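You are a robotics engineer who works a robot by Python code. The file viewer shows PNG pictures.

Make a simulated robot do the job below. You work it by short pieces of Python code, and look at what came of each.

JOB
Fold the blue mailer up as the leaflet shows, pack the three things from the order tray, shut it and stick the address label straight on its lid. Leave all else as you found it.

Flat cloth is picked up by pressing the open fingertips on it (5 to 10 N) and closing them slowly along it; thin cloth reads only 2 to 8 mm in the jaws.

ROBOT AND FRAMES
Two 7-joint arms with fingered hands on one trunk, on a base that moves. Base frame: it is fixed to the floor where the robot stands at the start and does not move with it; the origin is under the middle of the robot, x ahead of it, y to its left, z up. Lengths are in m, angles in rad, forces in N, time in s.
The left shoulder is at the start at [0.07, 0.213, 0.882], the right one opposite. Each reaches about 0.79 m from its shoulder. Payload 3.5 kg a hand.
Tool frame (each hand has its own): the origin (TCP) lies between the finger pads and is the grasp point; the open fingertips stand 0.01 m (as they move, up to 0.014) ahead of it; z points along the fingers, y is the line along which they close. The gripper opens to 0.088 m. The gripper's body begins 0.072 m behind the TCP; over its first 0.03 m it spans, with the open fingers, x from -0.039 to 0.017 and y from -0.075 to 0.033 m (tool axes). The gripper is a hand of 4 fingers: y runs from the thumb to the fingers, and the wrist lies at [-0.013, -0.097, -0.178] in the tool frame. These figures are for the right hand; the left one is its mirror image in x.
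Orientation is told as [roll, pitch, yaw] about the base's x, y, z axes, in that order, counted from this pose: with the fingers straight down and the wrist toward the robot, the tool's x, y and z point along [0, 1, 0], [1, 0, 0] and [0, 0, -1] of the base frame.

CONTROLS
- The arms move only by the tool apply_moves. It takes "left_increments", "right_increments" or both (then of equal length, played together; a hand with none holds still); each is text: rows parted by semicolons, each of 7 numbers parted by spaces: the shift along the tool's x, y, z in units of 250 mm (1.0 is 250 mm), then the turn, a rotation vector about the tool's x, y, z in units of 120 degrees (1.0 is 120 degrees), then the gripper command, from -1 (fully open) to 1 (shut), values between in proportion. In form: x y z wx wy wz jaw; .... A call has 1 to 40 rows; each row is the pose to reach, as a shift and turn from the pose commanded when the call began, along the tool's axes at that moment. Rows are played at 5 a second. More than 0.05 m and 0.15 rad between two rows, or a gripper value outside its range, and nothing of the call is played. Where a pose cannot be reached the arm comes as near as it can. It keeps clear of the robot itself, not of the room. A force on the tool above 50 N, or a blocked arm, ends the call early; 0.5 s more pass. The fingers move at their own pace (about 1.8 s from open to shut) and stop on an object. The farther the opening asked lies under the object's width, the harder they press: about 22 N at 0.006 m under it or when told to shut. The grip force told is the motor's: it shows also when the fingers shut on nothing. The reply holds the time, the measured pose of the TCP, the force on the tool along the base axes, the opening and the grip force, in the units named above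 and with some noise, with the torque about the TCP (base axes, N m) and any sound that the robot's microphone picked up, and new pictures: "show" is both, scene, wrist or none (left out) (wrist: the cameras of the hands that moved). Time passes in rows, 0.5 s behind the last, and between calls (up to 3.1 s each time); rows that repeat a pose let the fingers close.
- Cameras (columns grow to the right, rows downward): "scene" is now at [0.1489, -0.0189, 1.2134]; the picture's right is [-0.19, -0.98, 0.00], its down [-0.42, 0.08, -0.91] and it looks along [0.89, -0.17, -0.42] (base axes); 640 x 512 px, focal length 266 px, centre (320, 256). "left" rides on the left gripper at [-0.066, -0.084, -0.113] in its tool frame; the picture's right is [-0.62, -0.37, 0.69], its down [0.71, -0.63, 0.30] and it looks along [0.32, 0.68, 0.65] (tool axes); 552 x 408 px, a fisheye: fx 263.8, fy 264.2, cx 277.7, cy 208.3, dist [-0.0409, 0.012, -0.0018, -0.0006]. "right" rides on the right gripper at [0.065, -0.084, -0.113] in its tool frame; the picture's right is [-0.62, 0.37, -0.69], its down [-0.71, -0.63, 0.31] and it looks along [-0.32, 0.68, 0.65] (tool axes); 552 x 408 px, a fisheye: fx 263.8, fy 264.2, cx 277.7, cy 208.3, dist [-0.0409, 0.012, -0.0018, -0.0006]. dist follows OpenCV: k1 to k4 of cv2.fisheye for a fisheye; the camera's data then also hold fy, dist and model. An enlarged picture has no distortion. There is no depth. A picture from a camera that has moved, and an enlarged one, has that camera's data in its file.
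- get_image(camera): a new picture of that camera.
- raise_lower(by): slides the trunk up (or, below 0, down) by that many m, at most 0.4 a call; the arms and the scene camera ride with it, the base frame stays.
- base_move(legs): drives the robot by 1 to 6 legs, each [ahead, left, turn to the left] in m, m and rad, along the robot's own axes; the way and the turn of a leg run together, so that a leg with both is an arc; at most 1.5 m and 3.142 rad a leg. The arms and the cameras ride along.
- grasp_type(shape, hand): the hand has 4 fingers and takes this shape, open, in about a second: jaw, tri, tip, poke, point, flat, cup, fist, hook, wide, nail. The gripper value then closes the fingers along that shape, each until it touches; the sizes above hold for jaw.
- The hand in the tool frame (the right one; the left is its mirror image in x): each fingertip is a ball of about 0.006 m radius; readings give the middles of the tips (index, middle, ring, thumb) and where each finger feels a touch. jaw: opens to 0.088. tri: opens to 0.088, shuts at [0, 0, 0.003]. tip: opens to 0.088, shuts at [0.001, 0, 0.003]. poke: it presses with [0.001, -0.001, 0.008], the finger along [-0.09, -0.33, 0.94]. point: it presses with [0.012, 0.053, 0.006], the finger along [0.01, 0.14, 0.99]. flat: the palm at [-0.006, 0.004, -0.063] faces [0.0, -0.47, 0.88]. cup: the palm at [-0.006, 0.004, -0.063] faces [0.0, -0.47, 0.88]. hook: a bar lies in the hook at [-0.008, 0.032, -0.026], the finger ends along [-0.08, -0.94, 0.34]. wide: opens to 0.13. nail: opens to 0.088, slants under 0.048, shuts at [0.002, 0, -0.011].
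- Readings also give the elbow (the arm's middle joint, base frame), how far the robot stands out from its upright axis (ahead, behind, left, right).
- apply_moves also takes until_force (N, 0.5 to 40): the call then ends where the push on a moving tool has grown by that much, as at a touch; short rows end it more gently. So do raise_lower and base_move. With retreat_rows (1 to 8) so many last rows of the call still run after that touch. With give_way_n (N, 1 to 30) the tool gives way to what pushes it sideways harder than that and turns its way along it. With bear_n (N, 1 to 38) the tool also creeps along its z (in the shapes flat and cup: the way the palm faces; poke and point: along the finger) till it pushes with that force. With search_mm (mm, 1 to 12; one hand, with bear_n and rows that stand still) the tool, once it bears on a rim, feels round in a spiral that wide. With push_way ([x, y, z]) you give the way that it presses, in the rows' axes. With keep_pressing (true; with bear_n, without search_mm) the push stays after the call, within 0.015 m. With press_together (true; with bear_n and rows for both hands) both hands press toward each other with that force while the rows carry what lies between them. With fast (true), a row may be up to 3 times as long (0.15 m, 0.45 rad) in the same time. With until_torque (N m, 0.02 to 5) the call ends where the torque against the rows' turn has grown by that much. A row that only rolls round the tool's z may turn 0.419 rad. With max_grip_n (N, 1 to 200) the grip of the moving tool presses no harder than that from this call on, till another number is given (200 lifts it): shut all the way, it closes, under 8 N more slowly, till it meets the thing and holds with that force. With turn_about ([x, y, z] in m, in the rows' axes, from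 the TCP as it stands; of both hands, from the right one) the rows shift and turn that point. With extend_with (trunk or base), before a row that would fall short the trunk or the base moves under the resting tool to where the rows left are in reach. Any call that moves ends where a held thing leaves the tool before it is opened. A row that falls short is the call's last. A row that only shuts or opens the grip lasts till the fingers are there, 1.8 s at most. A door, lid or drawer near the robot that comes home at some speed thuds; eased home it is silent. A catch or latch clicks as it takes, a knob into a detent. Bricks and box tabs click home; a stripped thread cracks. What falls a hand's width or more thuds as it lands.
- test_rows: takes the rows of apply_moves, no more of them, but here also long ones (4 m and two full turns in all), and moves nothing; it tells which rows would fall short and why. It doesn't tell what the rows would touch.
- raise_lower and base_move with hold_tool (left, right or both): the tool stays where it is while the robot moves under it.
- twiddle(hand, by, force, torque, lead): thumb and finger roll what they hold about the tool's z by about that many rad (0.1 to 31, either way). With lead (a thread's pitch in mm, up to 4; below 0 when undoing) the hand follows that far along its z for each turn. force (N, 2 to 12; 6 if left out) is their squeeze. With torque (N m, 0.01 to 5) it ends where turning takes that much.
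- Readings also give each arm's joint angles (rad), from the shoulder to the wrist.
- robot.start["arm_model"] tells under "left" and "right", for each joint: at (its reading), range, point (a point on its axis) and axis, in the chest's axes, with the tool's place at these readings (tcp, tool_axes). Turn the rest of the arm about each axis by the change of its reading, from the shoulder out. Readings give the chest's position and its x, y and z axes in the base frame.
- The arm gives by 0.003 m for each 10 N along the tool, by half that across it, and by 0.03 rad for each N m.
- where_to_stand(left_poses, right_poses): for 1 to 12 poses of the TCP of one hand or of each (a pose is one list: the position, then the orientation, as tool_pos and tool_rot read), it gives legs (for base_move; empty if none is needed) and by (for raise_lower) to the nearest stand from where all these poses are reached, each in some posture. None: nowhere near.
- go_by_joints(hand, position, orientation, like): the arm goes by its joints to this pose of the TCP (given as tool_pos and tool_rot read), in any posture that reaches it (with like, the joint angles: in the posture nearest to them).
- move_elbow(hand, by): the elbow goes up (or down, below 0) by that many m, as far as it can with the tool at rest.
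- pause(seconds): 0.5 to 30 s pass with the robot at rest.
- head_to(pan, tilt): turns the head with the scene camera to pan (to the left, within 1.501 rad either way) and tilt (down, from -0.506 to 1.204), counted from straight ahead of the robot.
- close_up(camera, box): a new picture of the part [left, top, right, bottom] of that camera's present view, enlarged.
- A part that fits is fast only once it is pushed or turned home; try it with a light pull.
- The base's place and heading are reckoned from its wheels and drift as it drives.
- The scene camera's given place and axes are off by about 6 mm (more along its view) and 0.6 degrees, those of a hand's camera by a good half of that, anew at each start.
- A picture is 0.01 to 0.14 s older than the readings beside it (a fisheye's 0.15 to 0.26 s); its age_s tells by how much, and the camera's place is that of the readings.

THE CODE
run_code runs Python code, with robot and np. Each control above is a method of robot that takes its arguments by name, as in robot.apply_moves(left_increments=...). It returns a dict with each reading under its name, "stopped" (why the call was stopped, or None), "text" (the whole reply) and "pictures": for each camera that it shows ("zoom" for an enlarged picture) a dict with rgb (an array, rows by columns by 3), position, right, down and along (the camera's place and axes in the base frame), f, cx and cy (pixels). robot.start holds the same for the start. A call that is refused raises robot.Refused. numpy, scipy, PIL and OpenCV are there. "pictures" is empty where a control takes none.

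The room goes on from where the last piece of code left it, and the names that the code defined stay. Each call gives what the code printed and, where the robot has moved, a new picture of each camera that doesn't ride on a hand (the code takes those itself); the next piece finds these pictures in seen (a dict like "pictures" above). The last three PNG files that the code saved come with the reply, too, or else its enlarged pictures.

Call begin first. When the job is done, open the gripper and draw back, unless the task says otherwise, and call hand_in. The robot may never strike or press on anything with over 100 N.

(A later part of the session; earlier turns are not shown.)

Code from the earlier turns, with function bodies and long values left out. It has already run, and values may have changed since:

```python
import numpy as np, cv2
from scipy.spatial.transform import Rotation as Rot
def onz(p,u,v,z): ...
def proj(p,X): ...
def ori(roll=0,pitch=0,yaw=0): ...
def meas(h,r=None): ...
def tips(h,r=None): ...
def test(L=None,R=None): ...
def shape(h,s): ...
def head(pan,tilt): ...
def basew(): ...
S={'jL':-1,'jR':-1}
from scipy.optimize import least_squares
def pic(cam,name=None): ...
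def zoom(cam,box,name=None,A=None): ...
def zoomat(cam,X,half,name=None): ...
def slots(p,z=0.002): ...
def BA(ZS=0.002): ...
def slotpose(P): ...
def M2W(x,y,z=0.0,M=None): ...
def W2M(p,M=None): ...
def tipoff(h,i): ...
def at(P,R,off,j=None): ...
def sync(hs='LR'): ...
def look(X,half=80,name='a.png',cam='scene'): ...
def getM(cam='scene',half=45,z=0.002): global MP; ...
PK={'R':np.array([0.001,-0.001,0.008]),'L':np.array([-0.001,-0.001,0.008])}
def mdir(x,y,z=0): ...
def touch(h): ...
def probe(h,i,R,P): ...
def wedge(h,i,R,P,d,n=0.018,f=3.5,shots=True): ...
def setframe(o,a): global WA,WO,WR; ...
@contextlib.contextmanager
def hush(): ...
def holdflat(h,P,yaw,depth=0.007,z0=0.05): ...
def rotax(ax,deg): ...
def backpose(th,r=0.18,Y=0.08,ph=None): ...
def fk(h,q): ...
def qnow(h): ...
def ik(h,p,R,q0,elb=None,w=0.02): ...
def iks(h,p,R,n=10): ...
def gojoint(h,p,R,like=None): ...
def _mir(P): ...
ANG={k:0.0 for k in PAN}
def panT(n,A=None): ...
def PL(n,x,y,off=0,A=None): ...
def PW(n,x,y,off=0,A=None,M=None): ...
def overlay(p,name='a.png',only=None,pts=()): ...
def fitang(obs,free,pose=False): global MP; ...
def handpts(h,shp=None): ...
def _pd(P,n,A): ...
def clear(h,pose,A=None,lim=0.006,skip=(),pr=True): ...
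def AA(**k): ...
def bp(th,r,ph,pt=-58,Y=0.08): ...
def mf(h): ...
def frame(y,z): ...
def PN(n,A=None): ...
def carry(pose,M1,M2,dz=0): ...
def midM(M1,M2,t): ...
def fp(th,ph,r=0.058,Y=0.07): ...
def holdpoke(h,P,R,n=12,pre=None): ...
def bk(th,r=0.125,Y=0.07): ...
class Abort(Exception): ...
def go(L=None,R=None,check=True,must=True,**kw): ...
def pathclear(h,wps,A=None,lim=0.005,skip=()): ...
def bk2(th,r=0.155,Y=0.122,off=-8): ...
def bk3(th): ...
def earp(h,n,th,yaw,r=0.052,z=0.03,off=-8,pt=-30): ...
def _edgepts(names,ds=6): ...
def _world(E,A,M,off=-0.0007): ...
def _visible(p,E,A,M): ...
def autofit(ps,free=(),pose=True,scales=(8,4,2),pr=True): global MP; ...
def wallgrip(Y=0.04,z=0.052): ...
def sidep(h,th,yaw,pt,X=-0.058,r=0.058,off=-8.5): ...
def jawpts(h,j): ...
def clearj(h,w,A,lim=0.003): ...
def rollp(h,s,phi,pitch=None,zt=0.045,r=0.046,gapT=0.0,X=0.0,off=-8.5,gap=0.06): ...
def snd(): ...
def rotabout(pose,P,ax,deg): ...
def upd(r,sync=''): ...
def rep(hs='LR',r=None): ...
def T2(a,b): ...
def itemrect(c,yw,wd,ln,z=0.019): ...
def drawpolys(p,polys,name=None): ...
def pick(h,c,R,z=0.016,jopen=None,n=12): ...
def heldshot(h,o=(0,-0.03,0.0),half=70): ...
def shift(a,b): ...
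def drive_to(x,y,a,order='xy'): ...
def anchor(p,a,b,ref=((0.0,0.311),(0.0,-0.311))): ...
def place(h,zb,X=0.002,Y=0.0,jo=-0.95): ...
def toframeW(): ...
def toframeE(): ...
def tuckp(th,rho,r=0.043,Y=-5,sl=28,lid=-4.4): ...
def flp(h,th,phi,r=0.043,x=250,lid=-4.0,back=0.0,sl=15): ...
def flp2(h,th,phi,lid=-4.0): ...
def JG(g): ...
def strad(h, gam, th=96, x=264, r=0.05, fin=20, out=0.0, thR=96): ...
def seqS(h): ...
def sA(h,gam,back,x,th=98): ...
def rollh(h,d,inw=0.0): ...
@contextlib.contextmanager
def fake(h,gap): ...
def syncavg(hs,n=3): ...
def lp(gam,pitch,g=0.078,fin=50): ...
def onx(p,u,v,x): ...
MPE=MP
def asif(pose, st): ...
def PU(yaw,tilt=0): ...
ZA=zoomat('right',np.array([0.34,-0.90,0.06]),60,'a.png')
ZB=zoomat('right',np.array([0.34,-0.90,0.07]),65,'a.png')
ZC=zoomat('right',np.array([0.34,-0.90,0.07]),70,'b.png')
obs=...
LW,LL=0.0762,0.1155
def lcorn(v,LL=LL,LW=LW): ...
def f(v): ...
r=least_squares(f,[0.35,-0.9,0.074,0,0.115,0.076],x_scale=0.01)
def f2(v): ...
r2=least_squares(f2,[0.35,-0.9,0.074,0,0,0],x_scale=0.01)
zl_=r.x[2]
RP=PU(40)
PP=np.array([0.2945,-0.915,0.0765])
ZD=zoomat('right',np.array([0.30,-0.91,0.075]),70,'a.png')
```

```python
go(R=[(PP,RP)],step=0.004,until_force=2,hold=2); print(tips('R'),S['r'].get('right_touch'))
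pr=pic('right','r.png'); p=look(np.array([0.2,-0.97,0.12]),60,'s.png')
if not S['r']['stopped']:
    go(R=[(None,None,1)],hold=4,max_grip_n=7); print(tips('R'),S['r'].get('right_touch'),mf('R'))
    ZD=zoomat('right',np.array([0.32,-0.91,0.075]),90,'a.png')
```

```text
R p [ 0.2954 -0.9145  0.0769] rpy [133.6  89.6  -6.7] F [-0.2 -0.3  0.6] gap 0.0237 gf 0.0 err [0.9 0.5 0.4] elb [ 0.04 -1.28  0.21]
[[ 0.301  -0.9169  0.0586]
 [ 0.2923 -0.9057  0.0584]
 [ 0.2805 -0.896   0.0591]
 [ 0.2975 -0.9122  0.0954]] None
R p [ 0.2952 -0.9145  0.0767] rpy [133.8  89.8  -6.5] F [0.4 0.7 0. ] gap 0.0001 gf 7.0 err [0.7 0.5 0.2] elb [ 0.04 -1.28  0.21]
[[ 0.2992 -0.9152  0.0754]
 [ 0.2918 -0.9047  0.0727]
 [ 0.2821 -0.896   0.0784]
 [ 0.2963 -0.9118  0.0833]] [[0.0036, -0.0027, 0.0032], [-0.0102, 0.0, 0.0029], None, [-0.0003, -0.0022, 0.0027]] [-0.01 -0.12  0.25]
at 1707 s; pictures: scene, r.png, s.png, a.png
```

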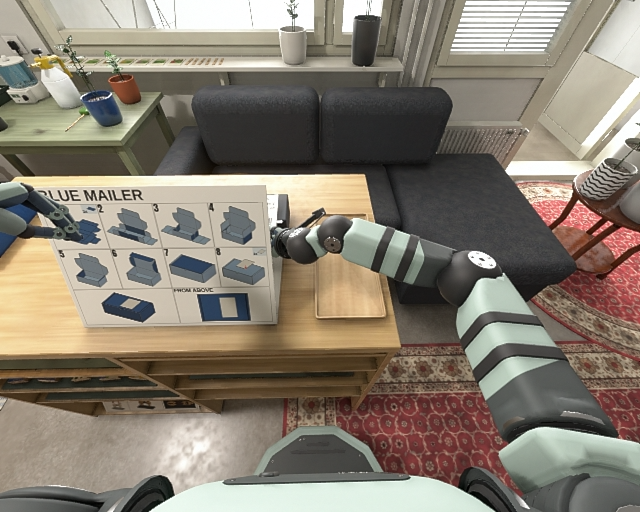

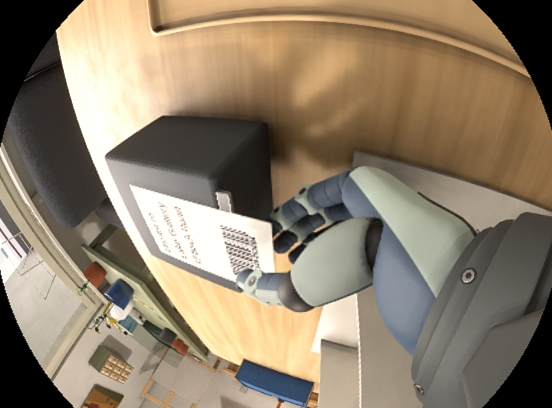

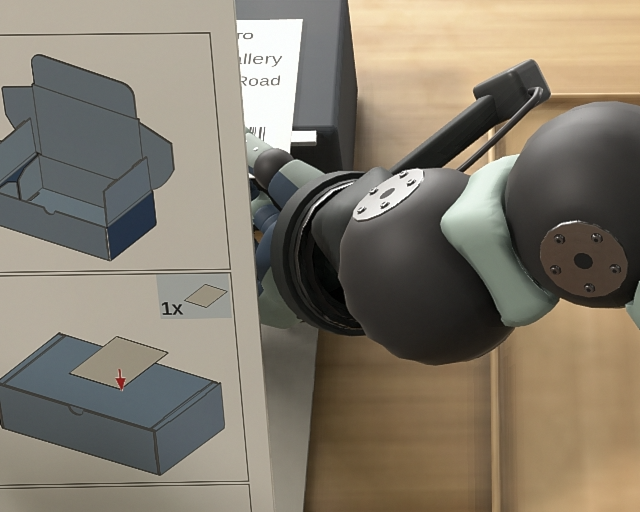

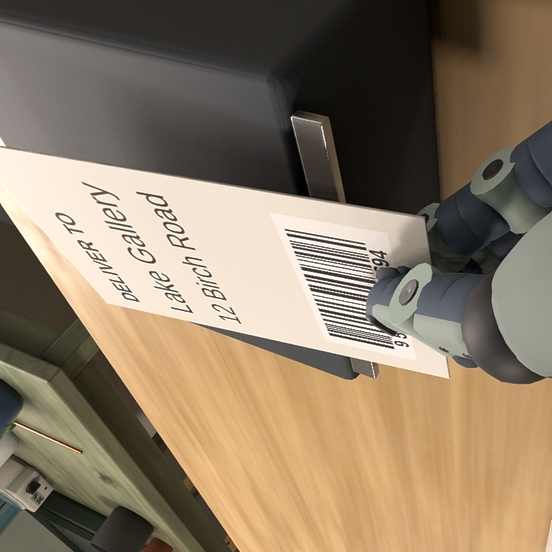

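```python
go(R=[(PP+[-0.002,-0.006,0.012],RP),(PP+[-0.01,-0.06,0.03],RP),(PP+[-0.03,-0.16,0.09],RP)],step=0.01,until_force=3,hold=3)
print(S['r'].get('right_touch'))
pr=pic('right','r.png'); pc,Rc=meas('R'); ZE=zoomat('right',pc+[0.04,0.01,0.0],110,'a.png'); ZS=look(pc+[0.05,0.01,0.01],45,'s.png')
```

```text
R p [ 0.2653 -1.0748  0.1661] rpy [134.4  89.7  -5.7] F [-0.6 -0.2 -1. ] gap 0.0001 gf 7.0 err [ 0.8  0.2 -0.4] elb [-0.01 -1.42  0.26]
[[0.0043, -0.0015, 0.0031], [-0.0078, 0.0, 0.0031], None, [0.0004, -0.0019, 0.0025]]
at 1715 s; pictures: scene, r.png, a.png, s.png
```

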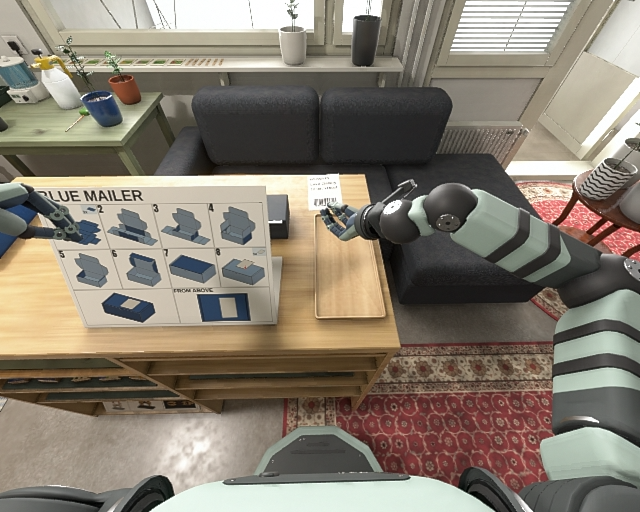

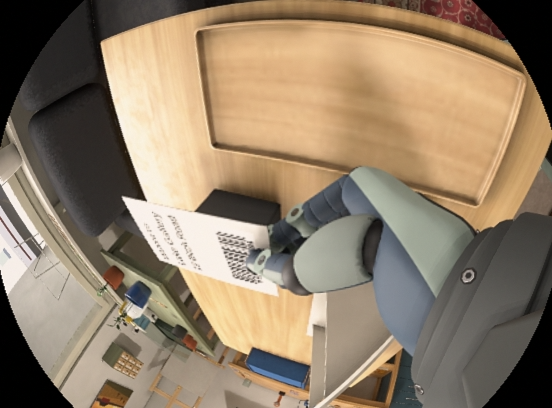

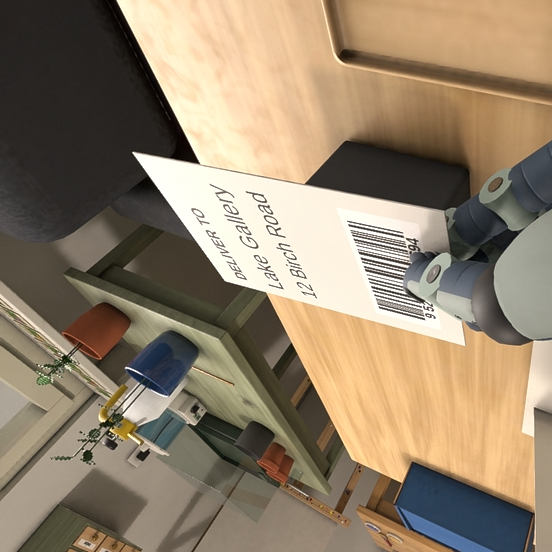

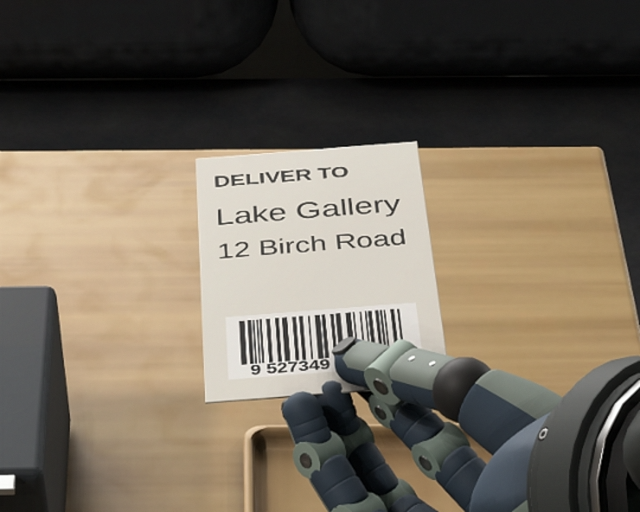

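```python
def fitlabel(obs,v0,pr=True):
    def f2(v): C=lcorn(v); return np.concatenate([(proj(p,C[i])[0]-uv) for p,i,uv in obs])
    r=least_squares(f2,v0,x_scale=0.01,loss='soft_l1',f_scale=3)
    if pr: print('label',r.x[:3],np.degrees(r.x[3:]).round(1),'res',r.fun.round(1))
    return r.x
v=fitlabel([(ZE,0,(132,152)),(ZE,1,(226,283)),(ZE,2,(465,346)),(ZE,3,(444,209)),(ZS,0,(417,141)),(ZS,1,(196,158)),(ZS,2,(205,403))],np.r_[pc+[0.05,0.01,0.01],0,-0.2,0])
def inhand(v):
    pc,Rc=meas('R'); return Rc.T@(v[:3]-pc),Rc.T@Rot.from_euler('ZYX',v[3:]).as_matrix()
LH=inhand(v); print(LH); print('TCP in label frame',-LH[1].T@LH[0])
```

```text
label [ 0.314  -1.0633  0.1744] [ 2.1 -4.5 -2. ] res [-7.  -0.5 -7.6 -0.  -0.5  1.1  0.1  0.4 -2.1  6.4 -0.6  1.5  0.7  2. ]
(array([ 0.0224, -0.0081,  0.0448]), array([[ 0.6107, -0.7886, -0.0719],
       [-0.0737,  0.0339, -0.9967],
       [ 0.7884,  0.614 , -0.0374]]))
TCP in label frame [-0.0496 -0.0096 -0.0047]
at 1715 s; pictures: none, as the robot has not moved
```

```python
upd(robot.raise_lower(by=0.09)); syncavg('LR',2); c,h=basew(); print(c)
wR=[(np.array([c[0]+0.47,c[1]-0.10,0.33]),RP)]
test(R=wR)
go(R=wR,step=0.02); print(qnow('R'),S['r'].get('right_touch'))
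go(L=[(np.array([c[0]+0.415,c[1]+0.23,0.34]),ori(-10,-10,-5))]); print(qnow('L'))
print([l for l in S['r']['text'].split('\n') if 'stands out' in l])
pr=pic('right','r.png')
```

```text
[-0.3168 -1.0375  0.3625]
every row is in reach
right fingertips at the last pose, as now bent (base frame): [[0.865, -0.53, 1.208], [0.854, -0.521, 1.206], [0.841, -0.514, 1.212], [0.861, -0.528, 1.216]]
R p [ 0.152  -1.1373  0.3284] rpy [125.1  89.7 -14.7] F [0.3 0.4 0.1] gap 0.0001 gf 7.1 err [-1.2  0.2 -1.6] elb [-0.08 -1.49  0.39]
[1.696 1.012 2.007 2.395 1.187 0.168 2.292] [[0.0048, -0.0026, 0.0025], [-0.0092, 0.0003, 0.0037], None, [0.0002, -0.0022, 0.0014]]
L p [ 0.1009 -0.8104  0.3404] rpy [-10.2 -10.1  -5. ] F [-0.1  0.  -0.2] gap 0.0 gf 15.8 err [ 2.7 -2.9  0.4] elb [-0.18 -0.56  0.47]
[ 2.676  1.225  1.215  2.365  1.26  -0.093 -0.387]
['stands out: [0.489, 0.265, 0.548, 0.518]']
at 1722 s; pictures: scene, r.png
```

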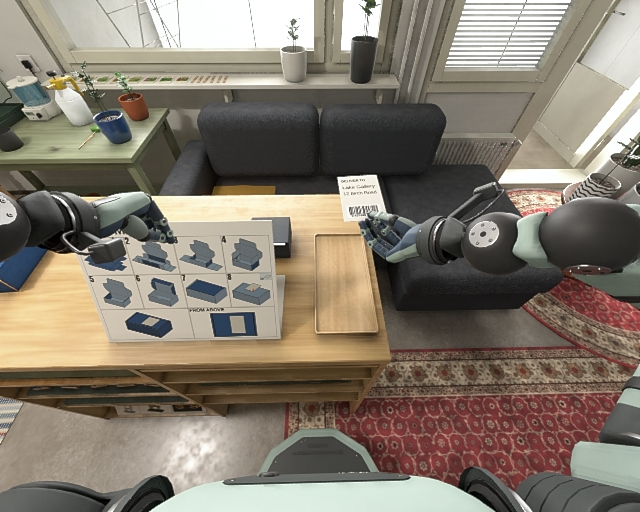

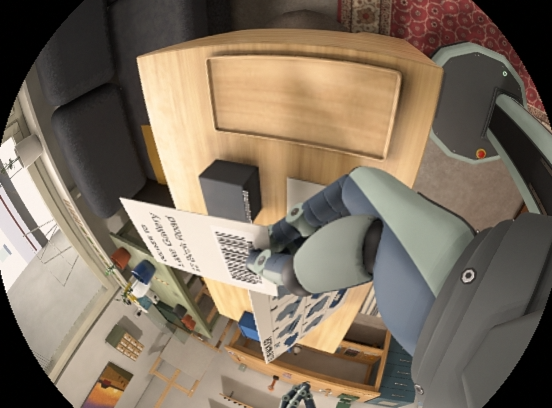

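```python
drive_to(-0.43,-1.04,0.0)
drive_to(-0.43,0.42,0.0)
drive_to(-0.25,0.46,-np.pi/2)
drive_to(0.30,0.46,-np.pi/2)
toframeE(); print(basew(),S['r'].get('right_touch'))
p=head(0,1.0); p=pic('scene','s.png'); pr=pic('right','r.png')
```

```text
(array([-0.431 , -1.0393,  0.3619]), np.float64(-0.0026694419459700946))
(array([-0.4423,  0.4165,  0.359 ]), np.float64(0.028602517689760514))
(array([-0.248 ,  0.4586,  0.3586]), np.float64(-1.5948643421248527))
(array([0.3074, 0.457 , 0.3602]), np.float64(-1.5695612523341929))
(array([-0.4569, -0.0031,  0.3602]), np.float64(0.0010395598598764192)) [[0.0049, -0.0006, 0.0033], [-0.0092, 0.0006, 0.0027], None, [0.0014, -0.0009, 0.0029]]
at 1744 s; pictures: scene, s.png, r.png
```

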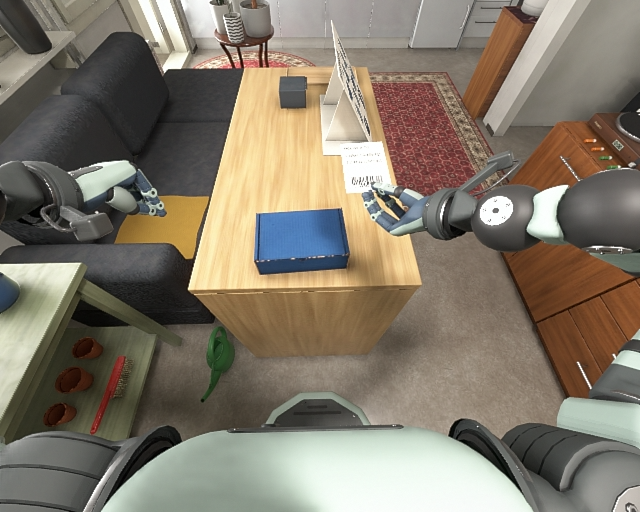

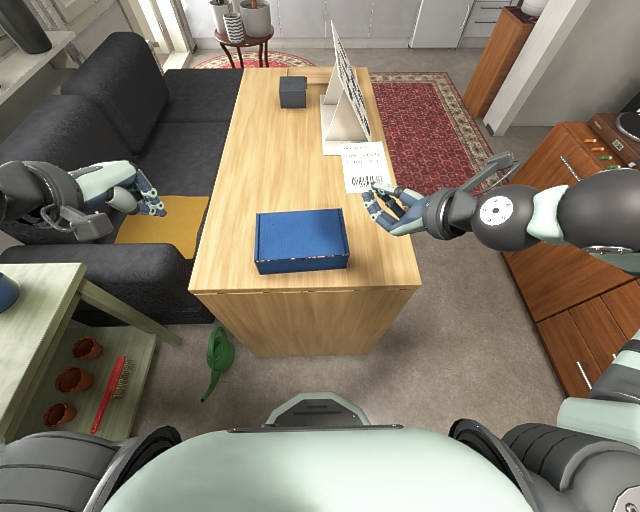

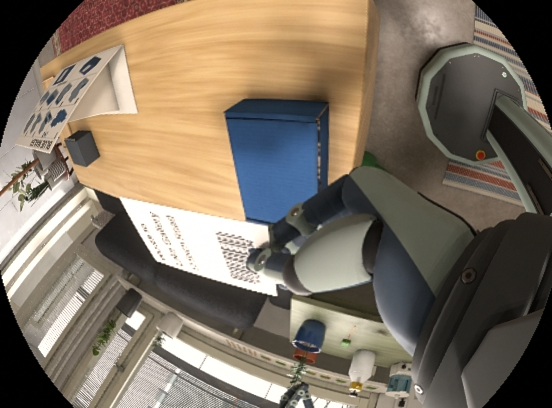

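```python
z2=zoom('scene',[175,170,435,378],'b.png')
print(onz(p,189,290,0),onz(p,421,284,0))
anchor(p,(189,289.5),(421,283.5))
drive_to(-0.37,0.0,0.0)
upd(robot.raise_lower(by=-0.08)); syncavg('LR',2)
p=pic('scene'); z2=zoom('scene',[150,130,470,386],'b.png'); print(basew())
```

```text
[-0.034   0.3306  0.    ] [-0.0221 -0.2882  0.    ]
[-0.0326  0.331  -0.    ] [-0.0206 -0.2885  0.    ] 0.6195881578495596
shift [-0.0266  0.0212 -0.    ] 1.1023338019684625 (array([-0.4334, -0.016 ,  0.3595]), np.float64(-0.0181020350748758))
(array([-0.3692, -0.0006,  0.3582]), np.float64(-0.00017044816702494248))
(array([-0.3688,  0.0007,  0.2787]), np.float64(-0.00017044816702494248))
at 1749 s; pictures: scene, b.png
```

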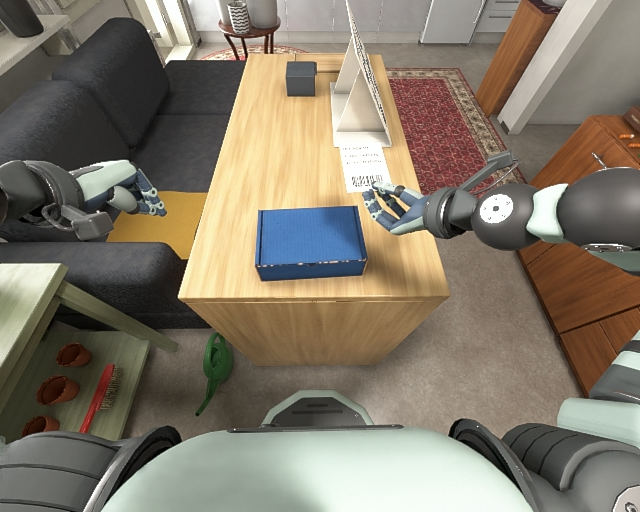

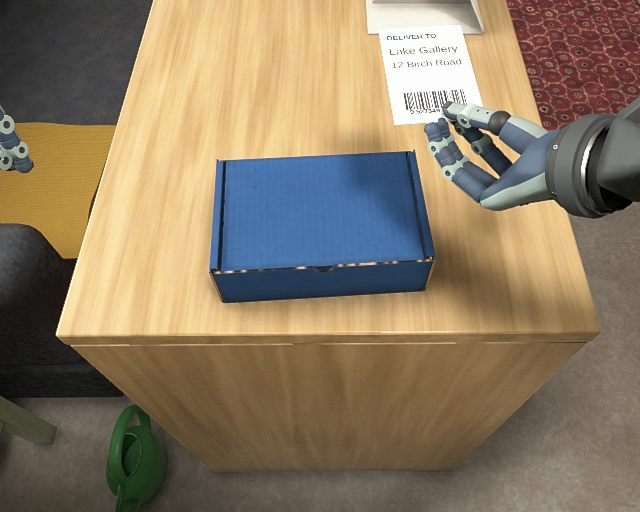

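```python
anchor(z2,(56.5,334),(600,331.5))
syncavg('LR',2)
shape('L','poke'); print(PK, S['r']['left_fingertips'])
MP=MPE
ANG.update(lid=92,back=90,front=90,tuck=88)
go(L=[(M2W(0.04,0.17,0.16),ori(-25,-10,-45),None)],hold=3)
p=look(M2W(0,0,0.06),90,'s.png'); zl=zoomat('left',M2W(0,0,0.05),150,'l.png'); zr=zoomat('right',M2W(0,0,0.05),130,'r.png')
autofit([p,zl,zr],['lid','back','front'],scales=(8,8,4,2))
ON=['lid','front','sL','sR','tL','tR']
overlay(p,'s.png',only=ON);overlay(zl,'l.png',only=ON);overlay(zr,'r.png',only=ON);
```

```text
[0.0016 0.3116 0.    ] [-0.002  -0.3111  0.    ] 0.6227460743906802
shift [-0.0002  0.0003  0.    ] -0.3329907244500114 (array([-0.3686, -0.0017,  0.2787]), np.float64(0.005641336353228998))
{'R': array([ 0.001, -0.001,  0.008]), 'L': array([-0.001, -0.001,  0.008])} [[-0.0012, 0.0044, 0.0045], [0.0077, -0.0021, -0.0372], [0.0208, -0.0057, -0.0435], [-0.0106, 0.0025, -0.032]]
L p [0.1517 0.1824 0.1601] rpy [-25.2 -10.  -45.3] F [ 0.8 -1.   0.5] gap 0.0 gf 0.0 err [-3.5 -1.2  0.1] elb [-0.15  0.44  0.36]
fit {'lid': 87.3, 'back': 93.5, 'front': 90.8} [0.1225 0.0114] 3.5 inl 0.77
at 1755 s; pictures: scene, s.png, l.png, r.png
```

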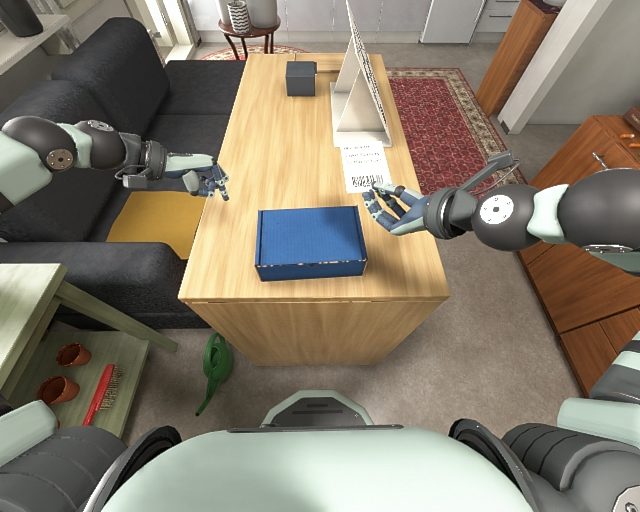

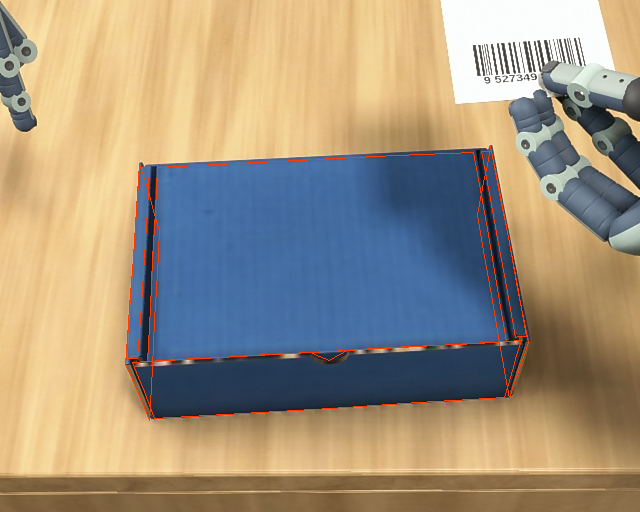

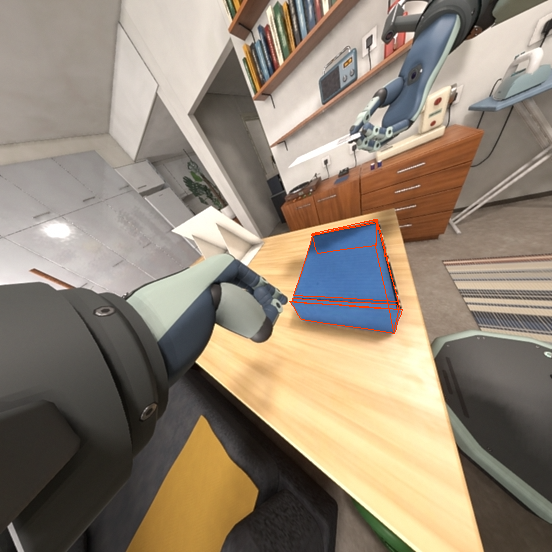

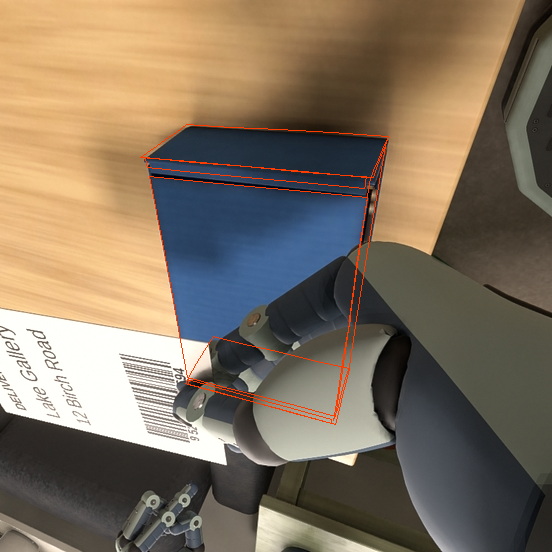

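```python
syncavg('L',3)
RK=ori(-20,-5,-45); lidz={}
for X in (0.05,-0.05):
    go(L=[at(M2W(X,0.03,0.10),RK,PK['L'])],quiet=True,hold=2); syncavg('L',2)
    go(L=[at(M2W(X,0.03,0.086),RK,PK['L'])],quiet=True,step=0.005)
    go(L=[at(M2W(X,0.03,0.068),RK,PK['L'])],step=0.001,until_force=1.6,quiet=True)
    upd(robot.pause(seconds=1)); print(X,mf('L'),touch('L'),W2M(tips('L')[0])); lidz[X]=tips('L')[0][2]
    S['L']=list(meas('L'))
    go(L=[at(M2W(X,0.03,0.10),RK,PK['L'])],quiet=True,step=0.01)
go(L=[at(M2W(0.06,0.09,0.12),RK,PK['L'])],quiet=True)
```

```text
STOPPED: stopped in row 12 (left hand): the force on the tool changed by as much as was asked; the 
L p [0.1726 0.048  0.0838] rpy [-20.2  -5.2 -44.6] F [0.3 0.  0. ] gap 0.0 gf 0.1 err [-0.8  1.2  8.6] elb [-0.07  0.36  0.35]
0.05 [-0.04 -0.04 -0.27] [] [0.0513 0.0303 0.0814]
STOPPED: stopped in row 16 (left hand): the force on the tool changed by as much as was asked; the 
L p [0.0706 0.0397 0.0809] rpy [-19.7  -4.8 -45.3] F [-0.4  0.3  0. ] gap 0.0 gf 0.1 err [-3.  -0.9  5.7] elb [-0.11  0.4   0.35]
-0.05 [-0.02 -0.18  0.41] [[-0.0469, 0.0299, 0.0718], None, None, None] [-0.0508  0.0301  0.0776]
at 1776 s; pictures: scene
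```

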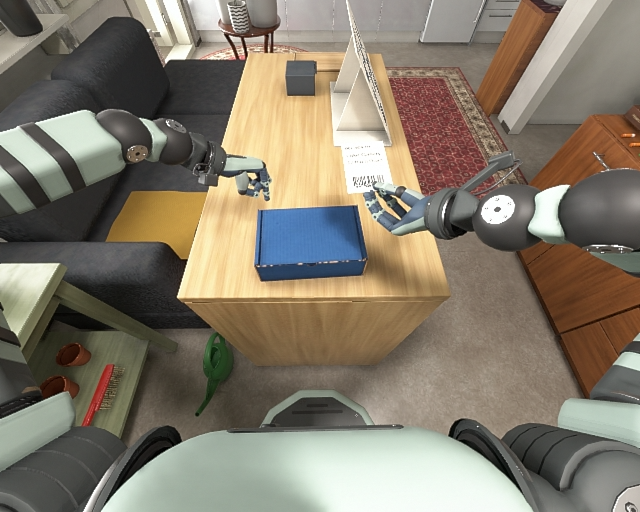

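```python
ANG.update(back=90,lid=92); yawM=np.degrees(MP[1])
# my model's lid top against the probed one
print(PL('lid',182,0,-2),PL('lid',282,0,-2))
def labpose(beta,dz=0.0,X=0.0595,Y=-0.020):
    RLb=rotax([0,0,1],yawM)@rotax([0,1,0],beta)      # far end down
    far=M2W(X,Y,0.0755+dz); cen=far-RLb[:,0]*LL/2
    Rt=RLb@LH[1].T; return (cen-Rt@LH[0],Rt)
for b in (16,19,22,25,28):
    q=labpose(b); print(b,W2M(q[0]),clear('R',q,lim=0.012,pr=False))
print(np.array(S['r']['right_fingertips']))
test(R=[labpose(10,0.10),labpose(22,0.03),labpose(22,0)])
```

```text
[0.0499 0.     0.079 ] [-0.05    0.      0.0755]
16 [-0.045  -0.0296  0.1005] {'dip0:lid': 7, 'pip0:front': 3, 'pip0:lid': 1, 'pip0:tuck': 3, 'prox0:front': 5, 'prox0:lid': 9, 'prox0:tuck': 9, 'dip1:lid': 9, 'dip1:tuck': 12, 'pip1:front': 0, 'pip1:lid': 4, 'pip1:tuck': 4, 'pip2:front': 11}
19 [-0.0435 -0.0296  0.106 ] {'pip0:front': 9, 'pip0:lid': 8, 'pip0:tuck': 10, 'prox0:front': 11, 'pip1:front': 7, 'pip1:lid': 10, 'pip1:tuck': 10}
22 [-0.0418 -0.0296  0.1113] {}
25 [-0.0398 -0.0296  0.1166] {}
28 [-0.0375 -0.0296  0.1217] {}
[[ 0.0054  0.003   0.0043]
 [-0.0093  0.0047  0.0022]
 [-0.0226 -0.0018  0.0017]
 [ 0.0001 -0.0053  0.0017]]
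every row is in reach
right fingertips at the last pose, as now bent (base frame): [[0.787, 0.558, 0.984], [0.795, 0.57, 0.987], [0.802, 0.578, 0.998], [0.79, 0.56, 0.993]]
at 1776 s; pictures: scene
```

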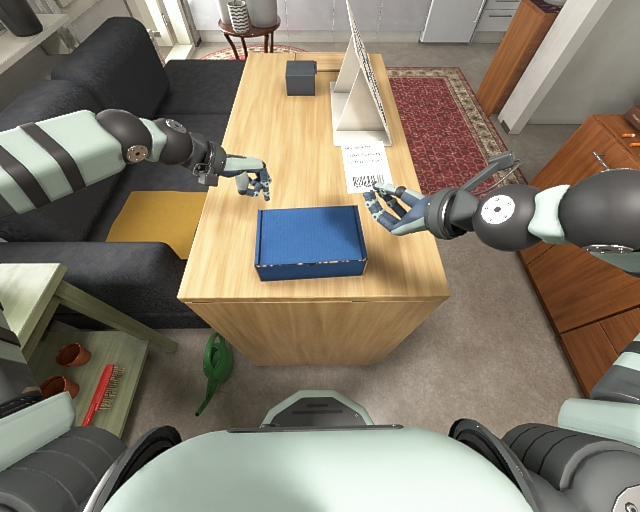

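```python
syncavg('LR',2)
go(R=[labpose(8,0.11),labpose(18,0.05),labpose(18,0.025)],step=0.015,until_force=3,hold=3); syncavg('R',3)
print(S['r'].get('right_touch'),qnow('R'))
Xc=M2W(0.005,-0.02,0.115)
ZS=look(Xc,42,'s.png'); ZL=zoomat('left',Xc,80,'l.png'); ZR=zoomat('right',Xc,125,'r.png')
pc,Rc=meas('R'); v0=np.r_[pc+Rc@LH[0],Rot.from_matrix(Rc@LH[1]).as_euler('ZYX')]
for Z in (ZS,ZL,ZR): print(proj(Z,lcorn(v0)).round().tolist())
```

```text
R p [ 0.0797 -0.0185  0.1285] rpy [-43.   67.9 178.1] F [-0.7  0.1  0.9] gap 0.0001 gf 7.1 err [-0.6  2.4 -0.7] elb [-0.07 -0.38  0.29]
[[0.0051, -0.0008, 0.0026], [-0.0098, -0.0004, 0.0029], None, [0.0005, -0.0012, 0.0026]] [1.574 0.707 1.843 2.269 1.197 0.195 2.515]
[[428.0, 150.0], [179.0, 161.0], [183.0, 386.0], [474.0, 371.0]]
[[63.0, 344.0], [32.0, 470.0], [450.0, 339.0], [394.0, 178.0]]
[[239.0, 159.0], [310.0, 256.0], [491.0, 304.0], [474.0, 203.0]]
at 1787 s; pictures: scene, s.png, l.png, r.png
```

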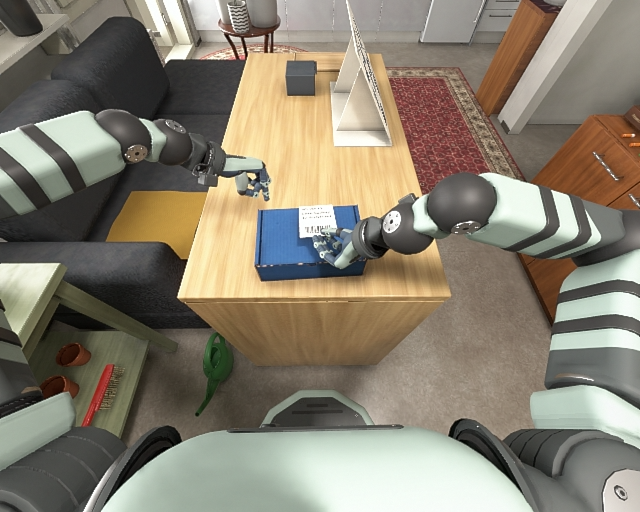

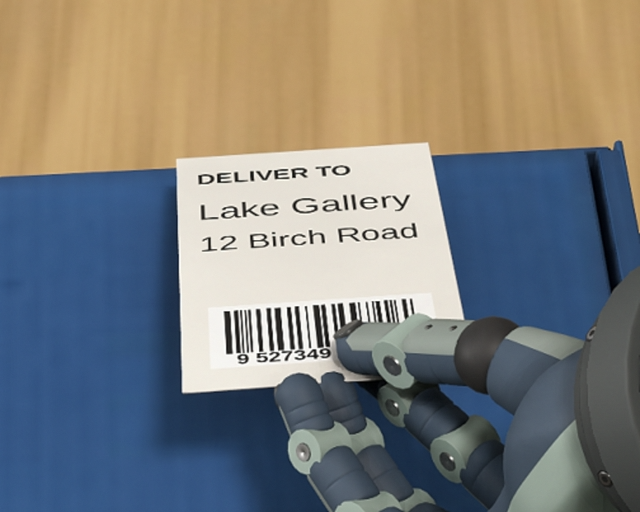

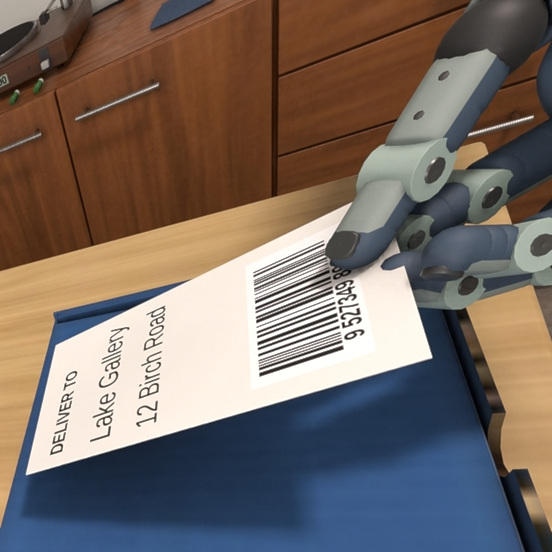

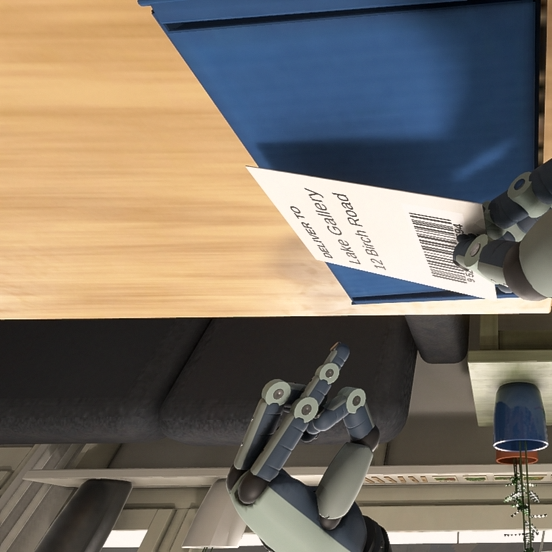

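```python
v=fitlabel([(ZS,0,(428.5,142)),(ZS,1,(176,158)),(ZS,2,(182,392)),(ZL,0,(55,344)),(ZL,1,(26,474)),(ZL,2,(431,358)),(ZR,0,(246,165)),(ZR,1,(316,260)),(ZR,2,(496,298)),(ZR,3,(482,203))],v0)
print(np.degrees(v0[3:]).round(1),yawM); print([W2M(c).round(4).tolist() for c in lcorn(v)])
p=look(M2W(0,0,0.06),90,'s.png'); MP0=MP; autofit([p,ZL,ZR],[],scales=(4,2))
overlay(p,'s.png',only=ON,pts=lcorn(v));
```

```text
label [ 0.1288 -0.0052  0.1164] [ 3.2 16.  -1.4] res [ -3.2  -0.2   0.3  -0.2  -3.3   0.2   2.2   0.1   1.3  -0.8   9.9  -0.  -11.7  -2.5  -8.1  -3.7  -6.7   0.4 -10.5  -1.7]
[ 3.5 17.8  0.1] 3.522903692892836
[[0.0608, -0.0553, 0.1014], [0.0607, 0.0208, 0.0996], [-0.0503, 0.0215, 0.1314], [-0.0502, -0.0547, 0.1332]]
fit {} [0.1211 0.011 ] 3.9 inl 0.58
at 1787 s; pictures: s.png
```

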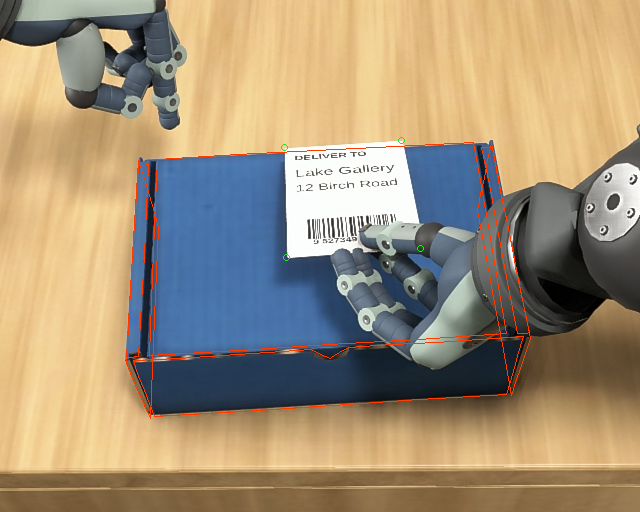

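```python
MP=(np.array([0.122,0.0112]),np.radians(3.6)); yawM=3.6
LH=inhand(v)
go(R=[labpose(17,0.012),labpose(17,0.004)],step=0.004,until_force=2.5,hold=2); syncavg('R',2)
Xc=M2W(0.005,-0.02,0.095)
ZS=look(Xc,42,'s.png'); ZL=zoomat('left',Xc,80,'l.png')
pc,Rc=meas('R'); v0=np.r_[pc+Rc@LH[0],Rot.from_matrix(Rc@LH[1]).as_euler('ZYX')]
for Z in (ZS,ZL): print(proj(Z,lcorn(v0)).round().tolist())
print([W2M(c).round(4).tolist() for c in lcorn(v0)])
RK=ori(-20,-8,-60)
wl=[at(M2W(0.052,0.03,0.115),RK,PK['L']),at(M2W(0.05,-0.015,0.10),RK,PK['L'])]
test(L=wl+[at(M2W(0.05,-0.015,0.076),RK,PK['L'])])
def handgap(qL,qR):
    return min((np.linalg.norm(qL[0]+qL[1]@a-qR[0]-qR[1]@b)-ra-rb,na,nb) for na,a,ra in handpts('L') for nb,b,rb in handpts('R'))
print(handgap(wl[-1],S['R']))
```

```text
R p [ 0.0781 -0.0242  0.1109] rpy [-45.   66.8 176.4] F [-0.6 -0.4 -0.1] gap 0.0001 gf 6.9 err [-0.1 -1.7  1.9] elb [-0.08 -0.39  0.27]
[[437.0, 143.0], [194.0, 157.0], [202.0, 386.0], [484.0, 368.0]]
[[67.0, 312.0], [40.0, 439.0], [436.0, 336.0], [386.0, 170.0]]
[[0.0595, -0.0596, 0.0818], [0.0592, 0.0166, 0.0813], [-0.0513, 0.0164, 0.115], [-0.0509, -0.0598, 0.1156]]
every row is in reach
left fingertips at the last pose, as now bent (base frame): [[0.829, 0.478, 0.961], [0.851, 0.466, 0.996], [0.864, 0.458, 0.999], [0.842, 0.477, 0.996]]
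(np.float64(0.0802284270198283), 'tip0', 'tip0')
at 1790 s; pictures: scene, s.png, l.png
```

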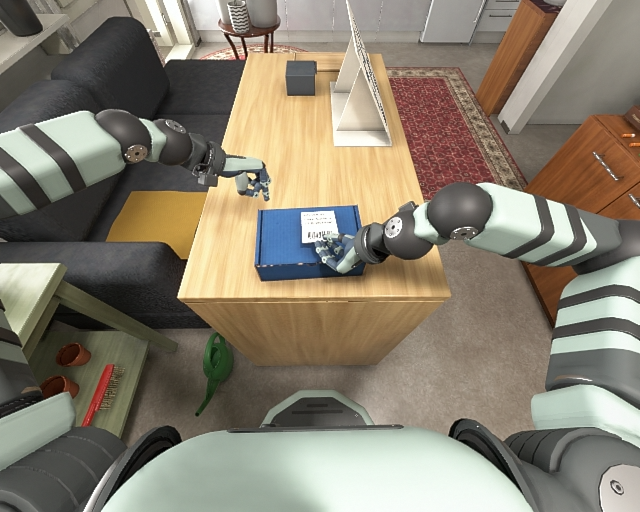

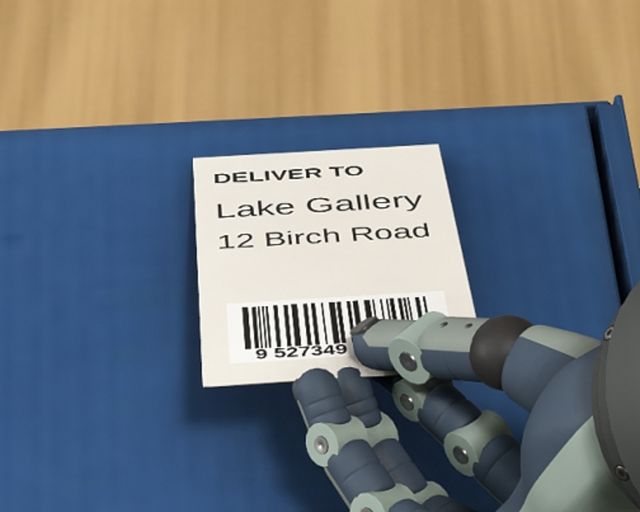

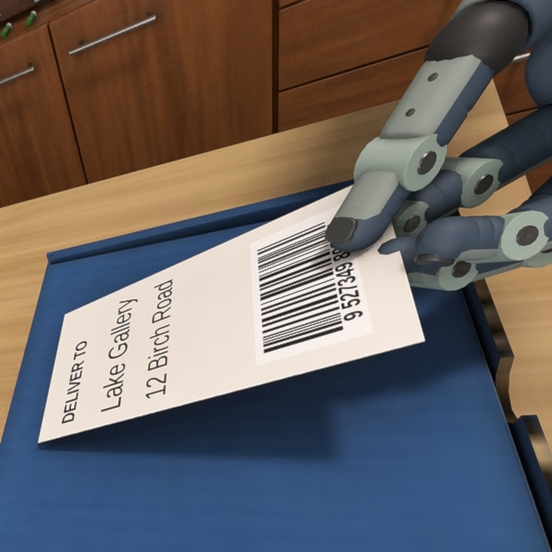

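```python
go(R=[(S['R'][0]+mdir(-0.0005,0.0012,-0.0055),None)],step=0.002,until_force=2.5,hold=2)
print(S['r'].get('right_touch'))
ZL=zoomat('left',Xc,80,'l.png')
go(L=wl,step=0.01,until_force=3,hold=2); syncavg('L',3)
ZS=look(Xc,42,'s.png'); ZL2=zoomat('left',M2W(0.03,-0.02,0.085),100,'a.png')
```

```text
R p [ 0.0793 -0.0221  0.1067] rpy [-45.   66.8 176.3] F [ 0.6  0.8 -0.2] gap 0.0001 gf 7.1 err [1.7 0.9 1.1] elb [-0.08 -0.39  0.27]
[[0.0042, -0.0014, 0.0036], [-0.0096, 0.0015, 0.003], None, [0.0012, -0.0011, 0.0034]]
L p [0.1762 0.0018 0.1063] rpy [-20.1  -8.1 -59.8] F [0.4 0.3 0.4] gap 0.0 gf 0.0 err [ 0.2  0.6 -0.9] elb [-0.06  0.32  0.36]
at 1797 s; pictures: scene, l.png, s.png, a.png
```

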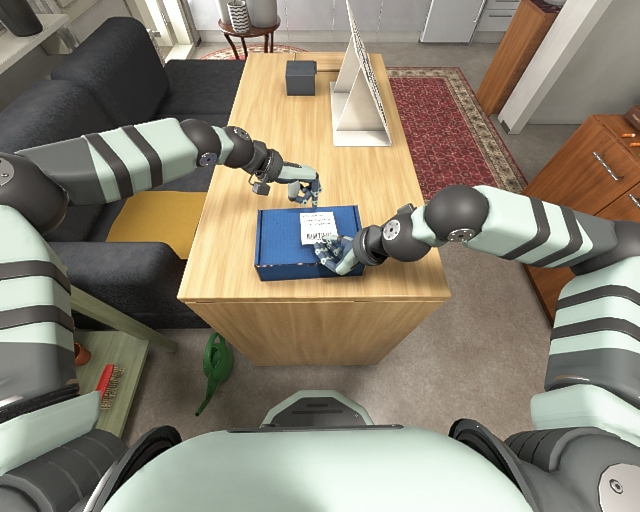

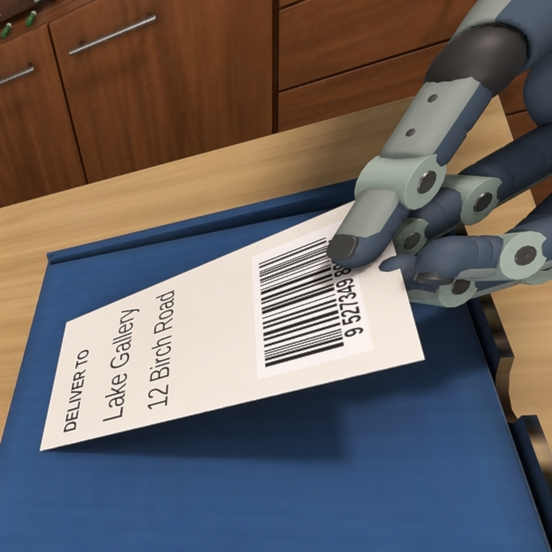

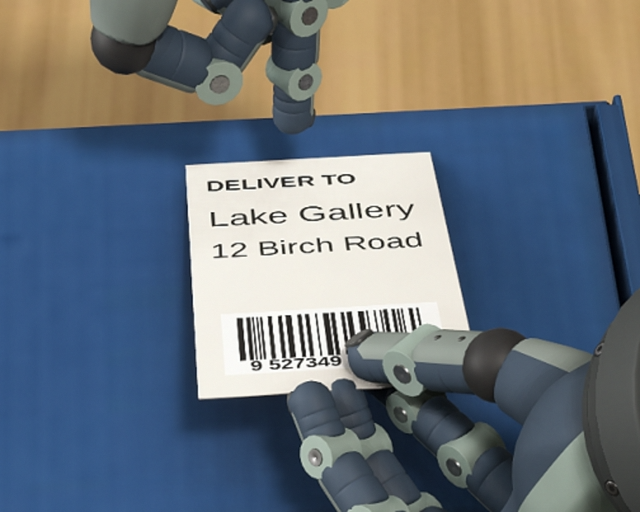

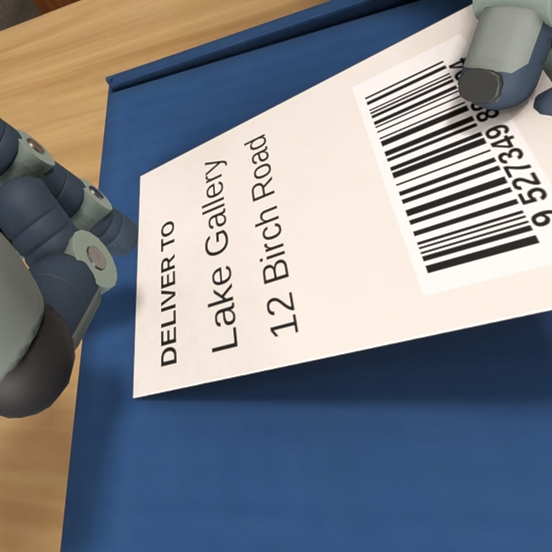

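```python
print(RK@np.array([0.09,-0.33,0.94]))
RK=ori(-20,2,-60); print(RK@np.array([0.09,-0.33,0.94]))
go(L=[at(M2W(0.049,-0.018,0.092),RK,PK['L']),at(M2W(0.049,-0.018,0.083),RK,PK['L'])],step=0.003,until_force=2,hold=1)
print(W2M(tips('L')[0]))
go(L=[(None,None)],hold=14,bear_n=2,keep_pressing=True); print(mf('L'),touch('L'),mf('R'),S['r'].get('right_touch'))
ZS=look(Xc,42,'s.png'); ZL2=zoomat('left',M2W(0.03,-0.02,0.085),100,'a.png')
```

```text
[-0.305   0.0544 -0.9511]
[-0.386   0.1948 -0.902 ]
L p [ 0.1748 -0.0028  0.0909] rpy [-20.1   2.3 -60.1] F [ 0.4 -0.6 -0.2] gap 0.0 gf 0.0 err [-1.   0.1  0.8] elb [-0.04  0.28  0.36]
[ 0.0499 -0.0195  0.0881]
L p [ 0.175  -0.0022  0.0878] rpy [-20.1   2.1 -60.2] F [ 0.6 -0.8  3.6] gap 0.0 gf 0.0 err [-0.9  0.7 -2.3] elb [-0.05  0.28  0.36]
[ 0.59 -0.08  1.  ] [[0.0467, -0.0223, 0.0804], None, None, None] [-0.26  0.03 -0.12] [[0.0046, -0.001, 0.0032], [-0.0086, -0.0008, 0.0028], None, [0.0009, -0.0008, 0.0024]]
at 1803 s; pictures: scene, s.png, a.png
```

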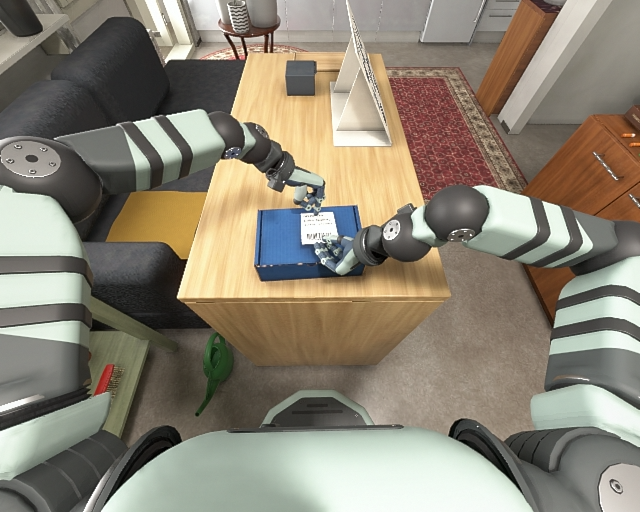

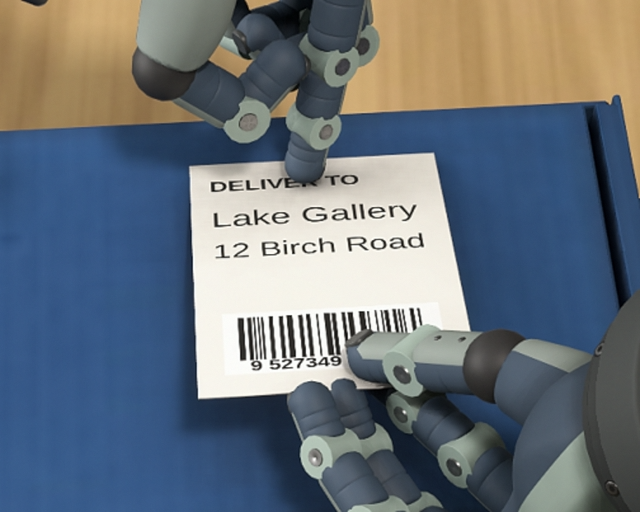

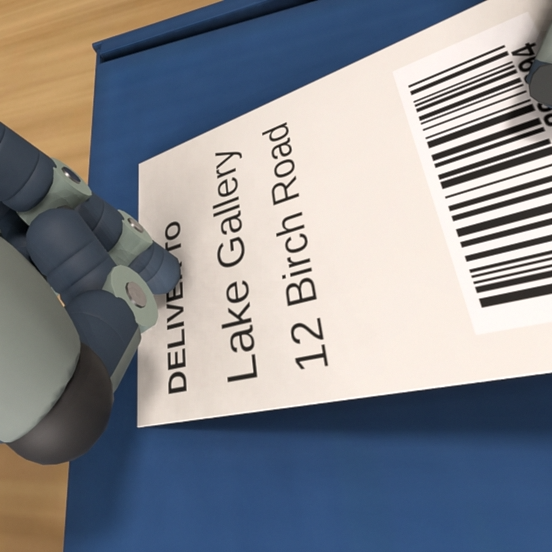

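```python
go(R=[(S['R'][0]+[0,0,0.002],None,JG(0.009))],hold=4); print(touch('R'),mf('L'))
ZS=look(Xc,42,'a.png')
p0=S['R'][0].copy()
go(R=[(p0+mdir(-0.026,-0.002,0.0),None)],step=0.0015,until_force=3,hold=3); print(touch('R'),mf('L'),touch('L'))
ZS=look(M2W(0,-0.02,0.08),50,'s.png'); ZL2=zoomat('left',M2W(0.0,-0.02,0.08),130,'l.png')
```

```text
R p [ 0.0777 -0.0227  0.1074] rpy [-45.   66.7 176.3] F [ 0.  -0.4 -1.6] gap 0.0101 gf 0.2 err [ 0.1  0.3 -0.2] elb [-0.08 -0.39  0.27]
[] [ 0.61 -0.14  1.36]
R p [ 0.0527 -0.0253  0.1072] rpy [-45.   66.7 176.3] F [ 0.1 -0.1 -0.6] gap 0.0103 gf 0.1 err [ 0.9  1.3 -0.4] elb [-0.08 -0.4   0.27]
[] [ 0.32 -0.47  2.37] [[0.0507, -0.0186, 0.0757], None, None, None]
at 1809 s; pictures: scene, a.png, s.png, l.png
```

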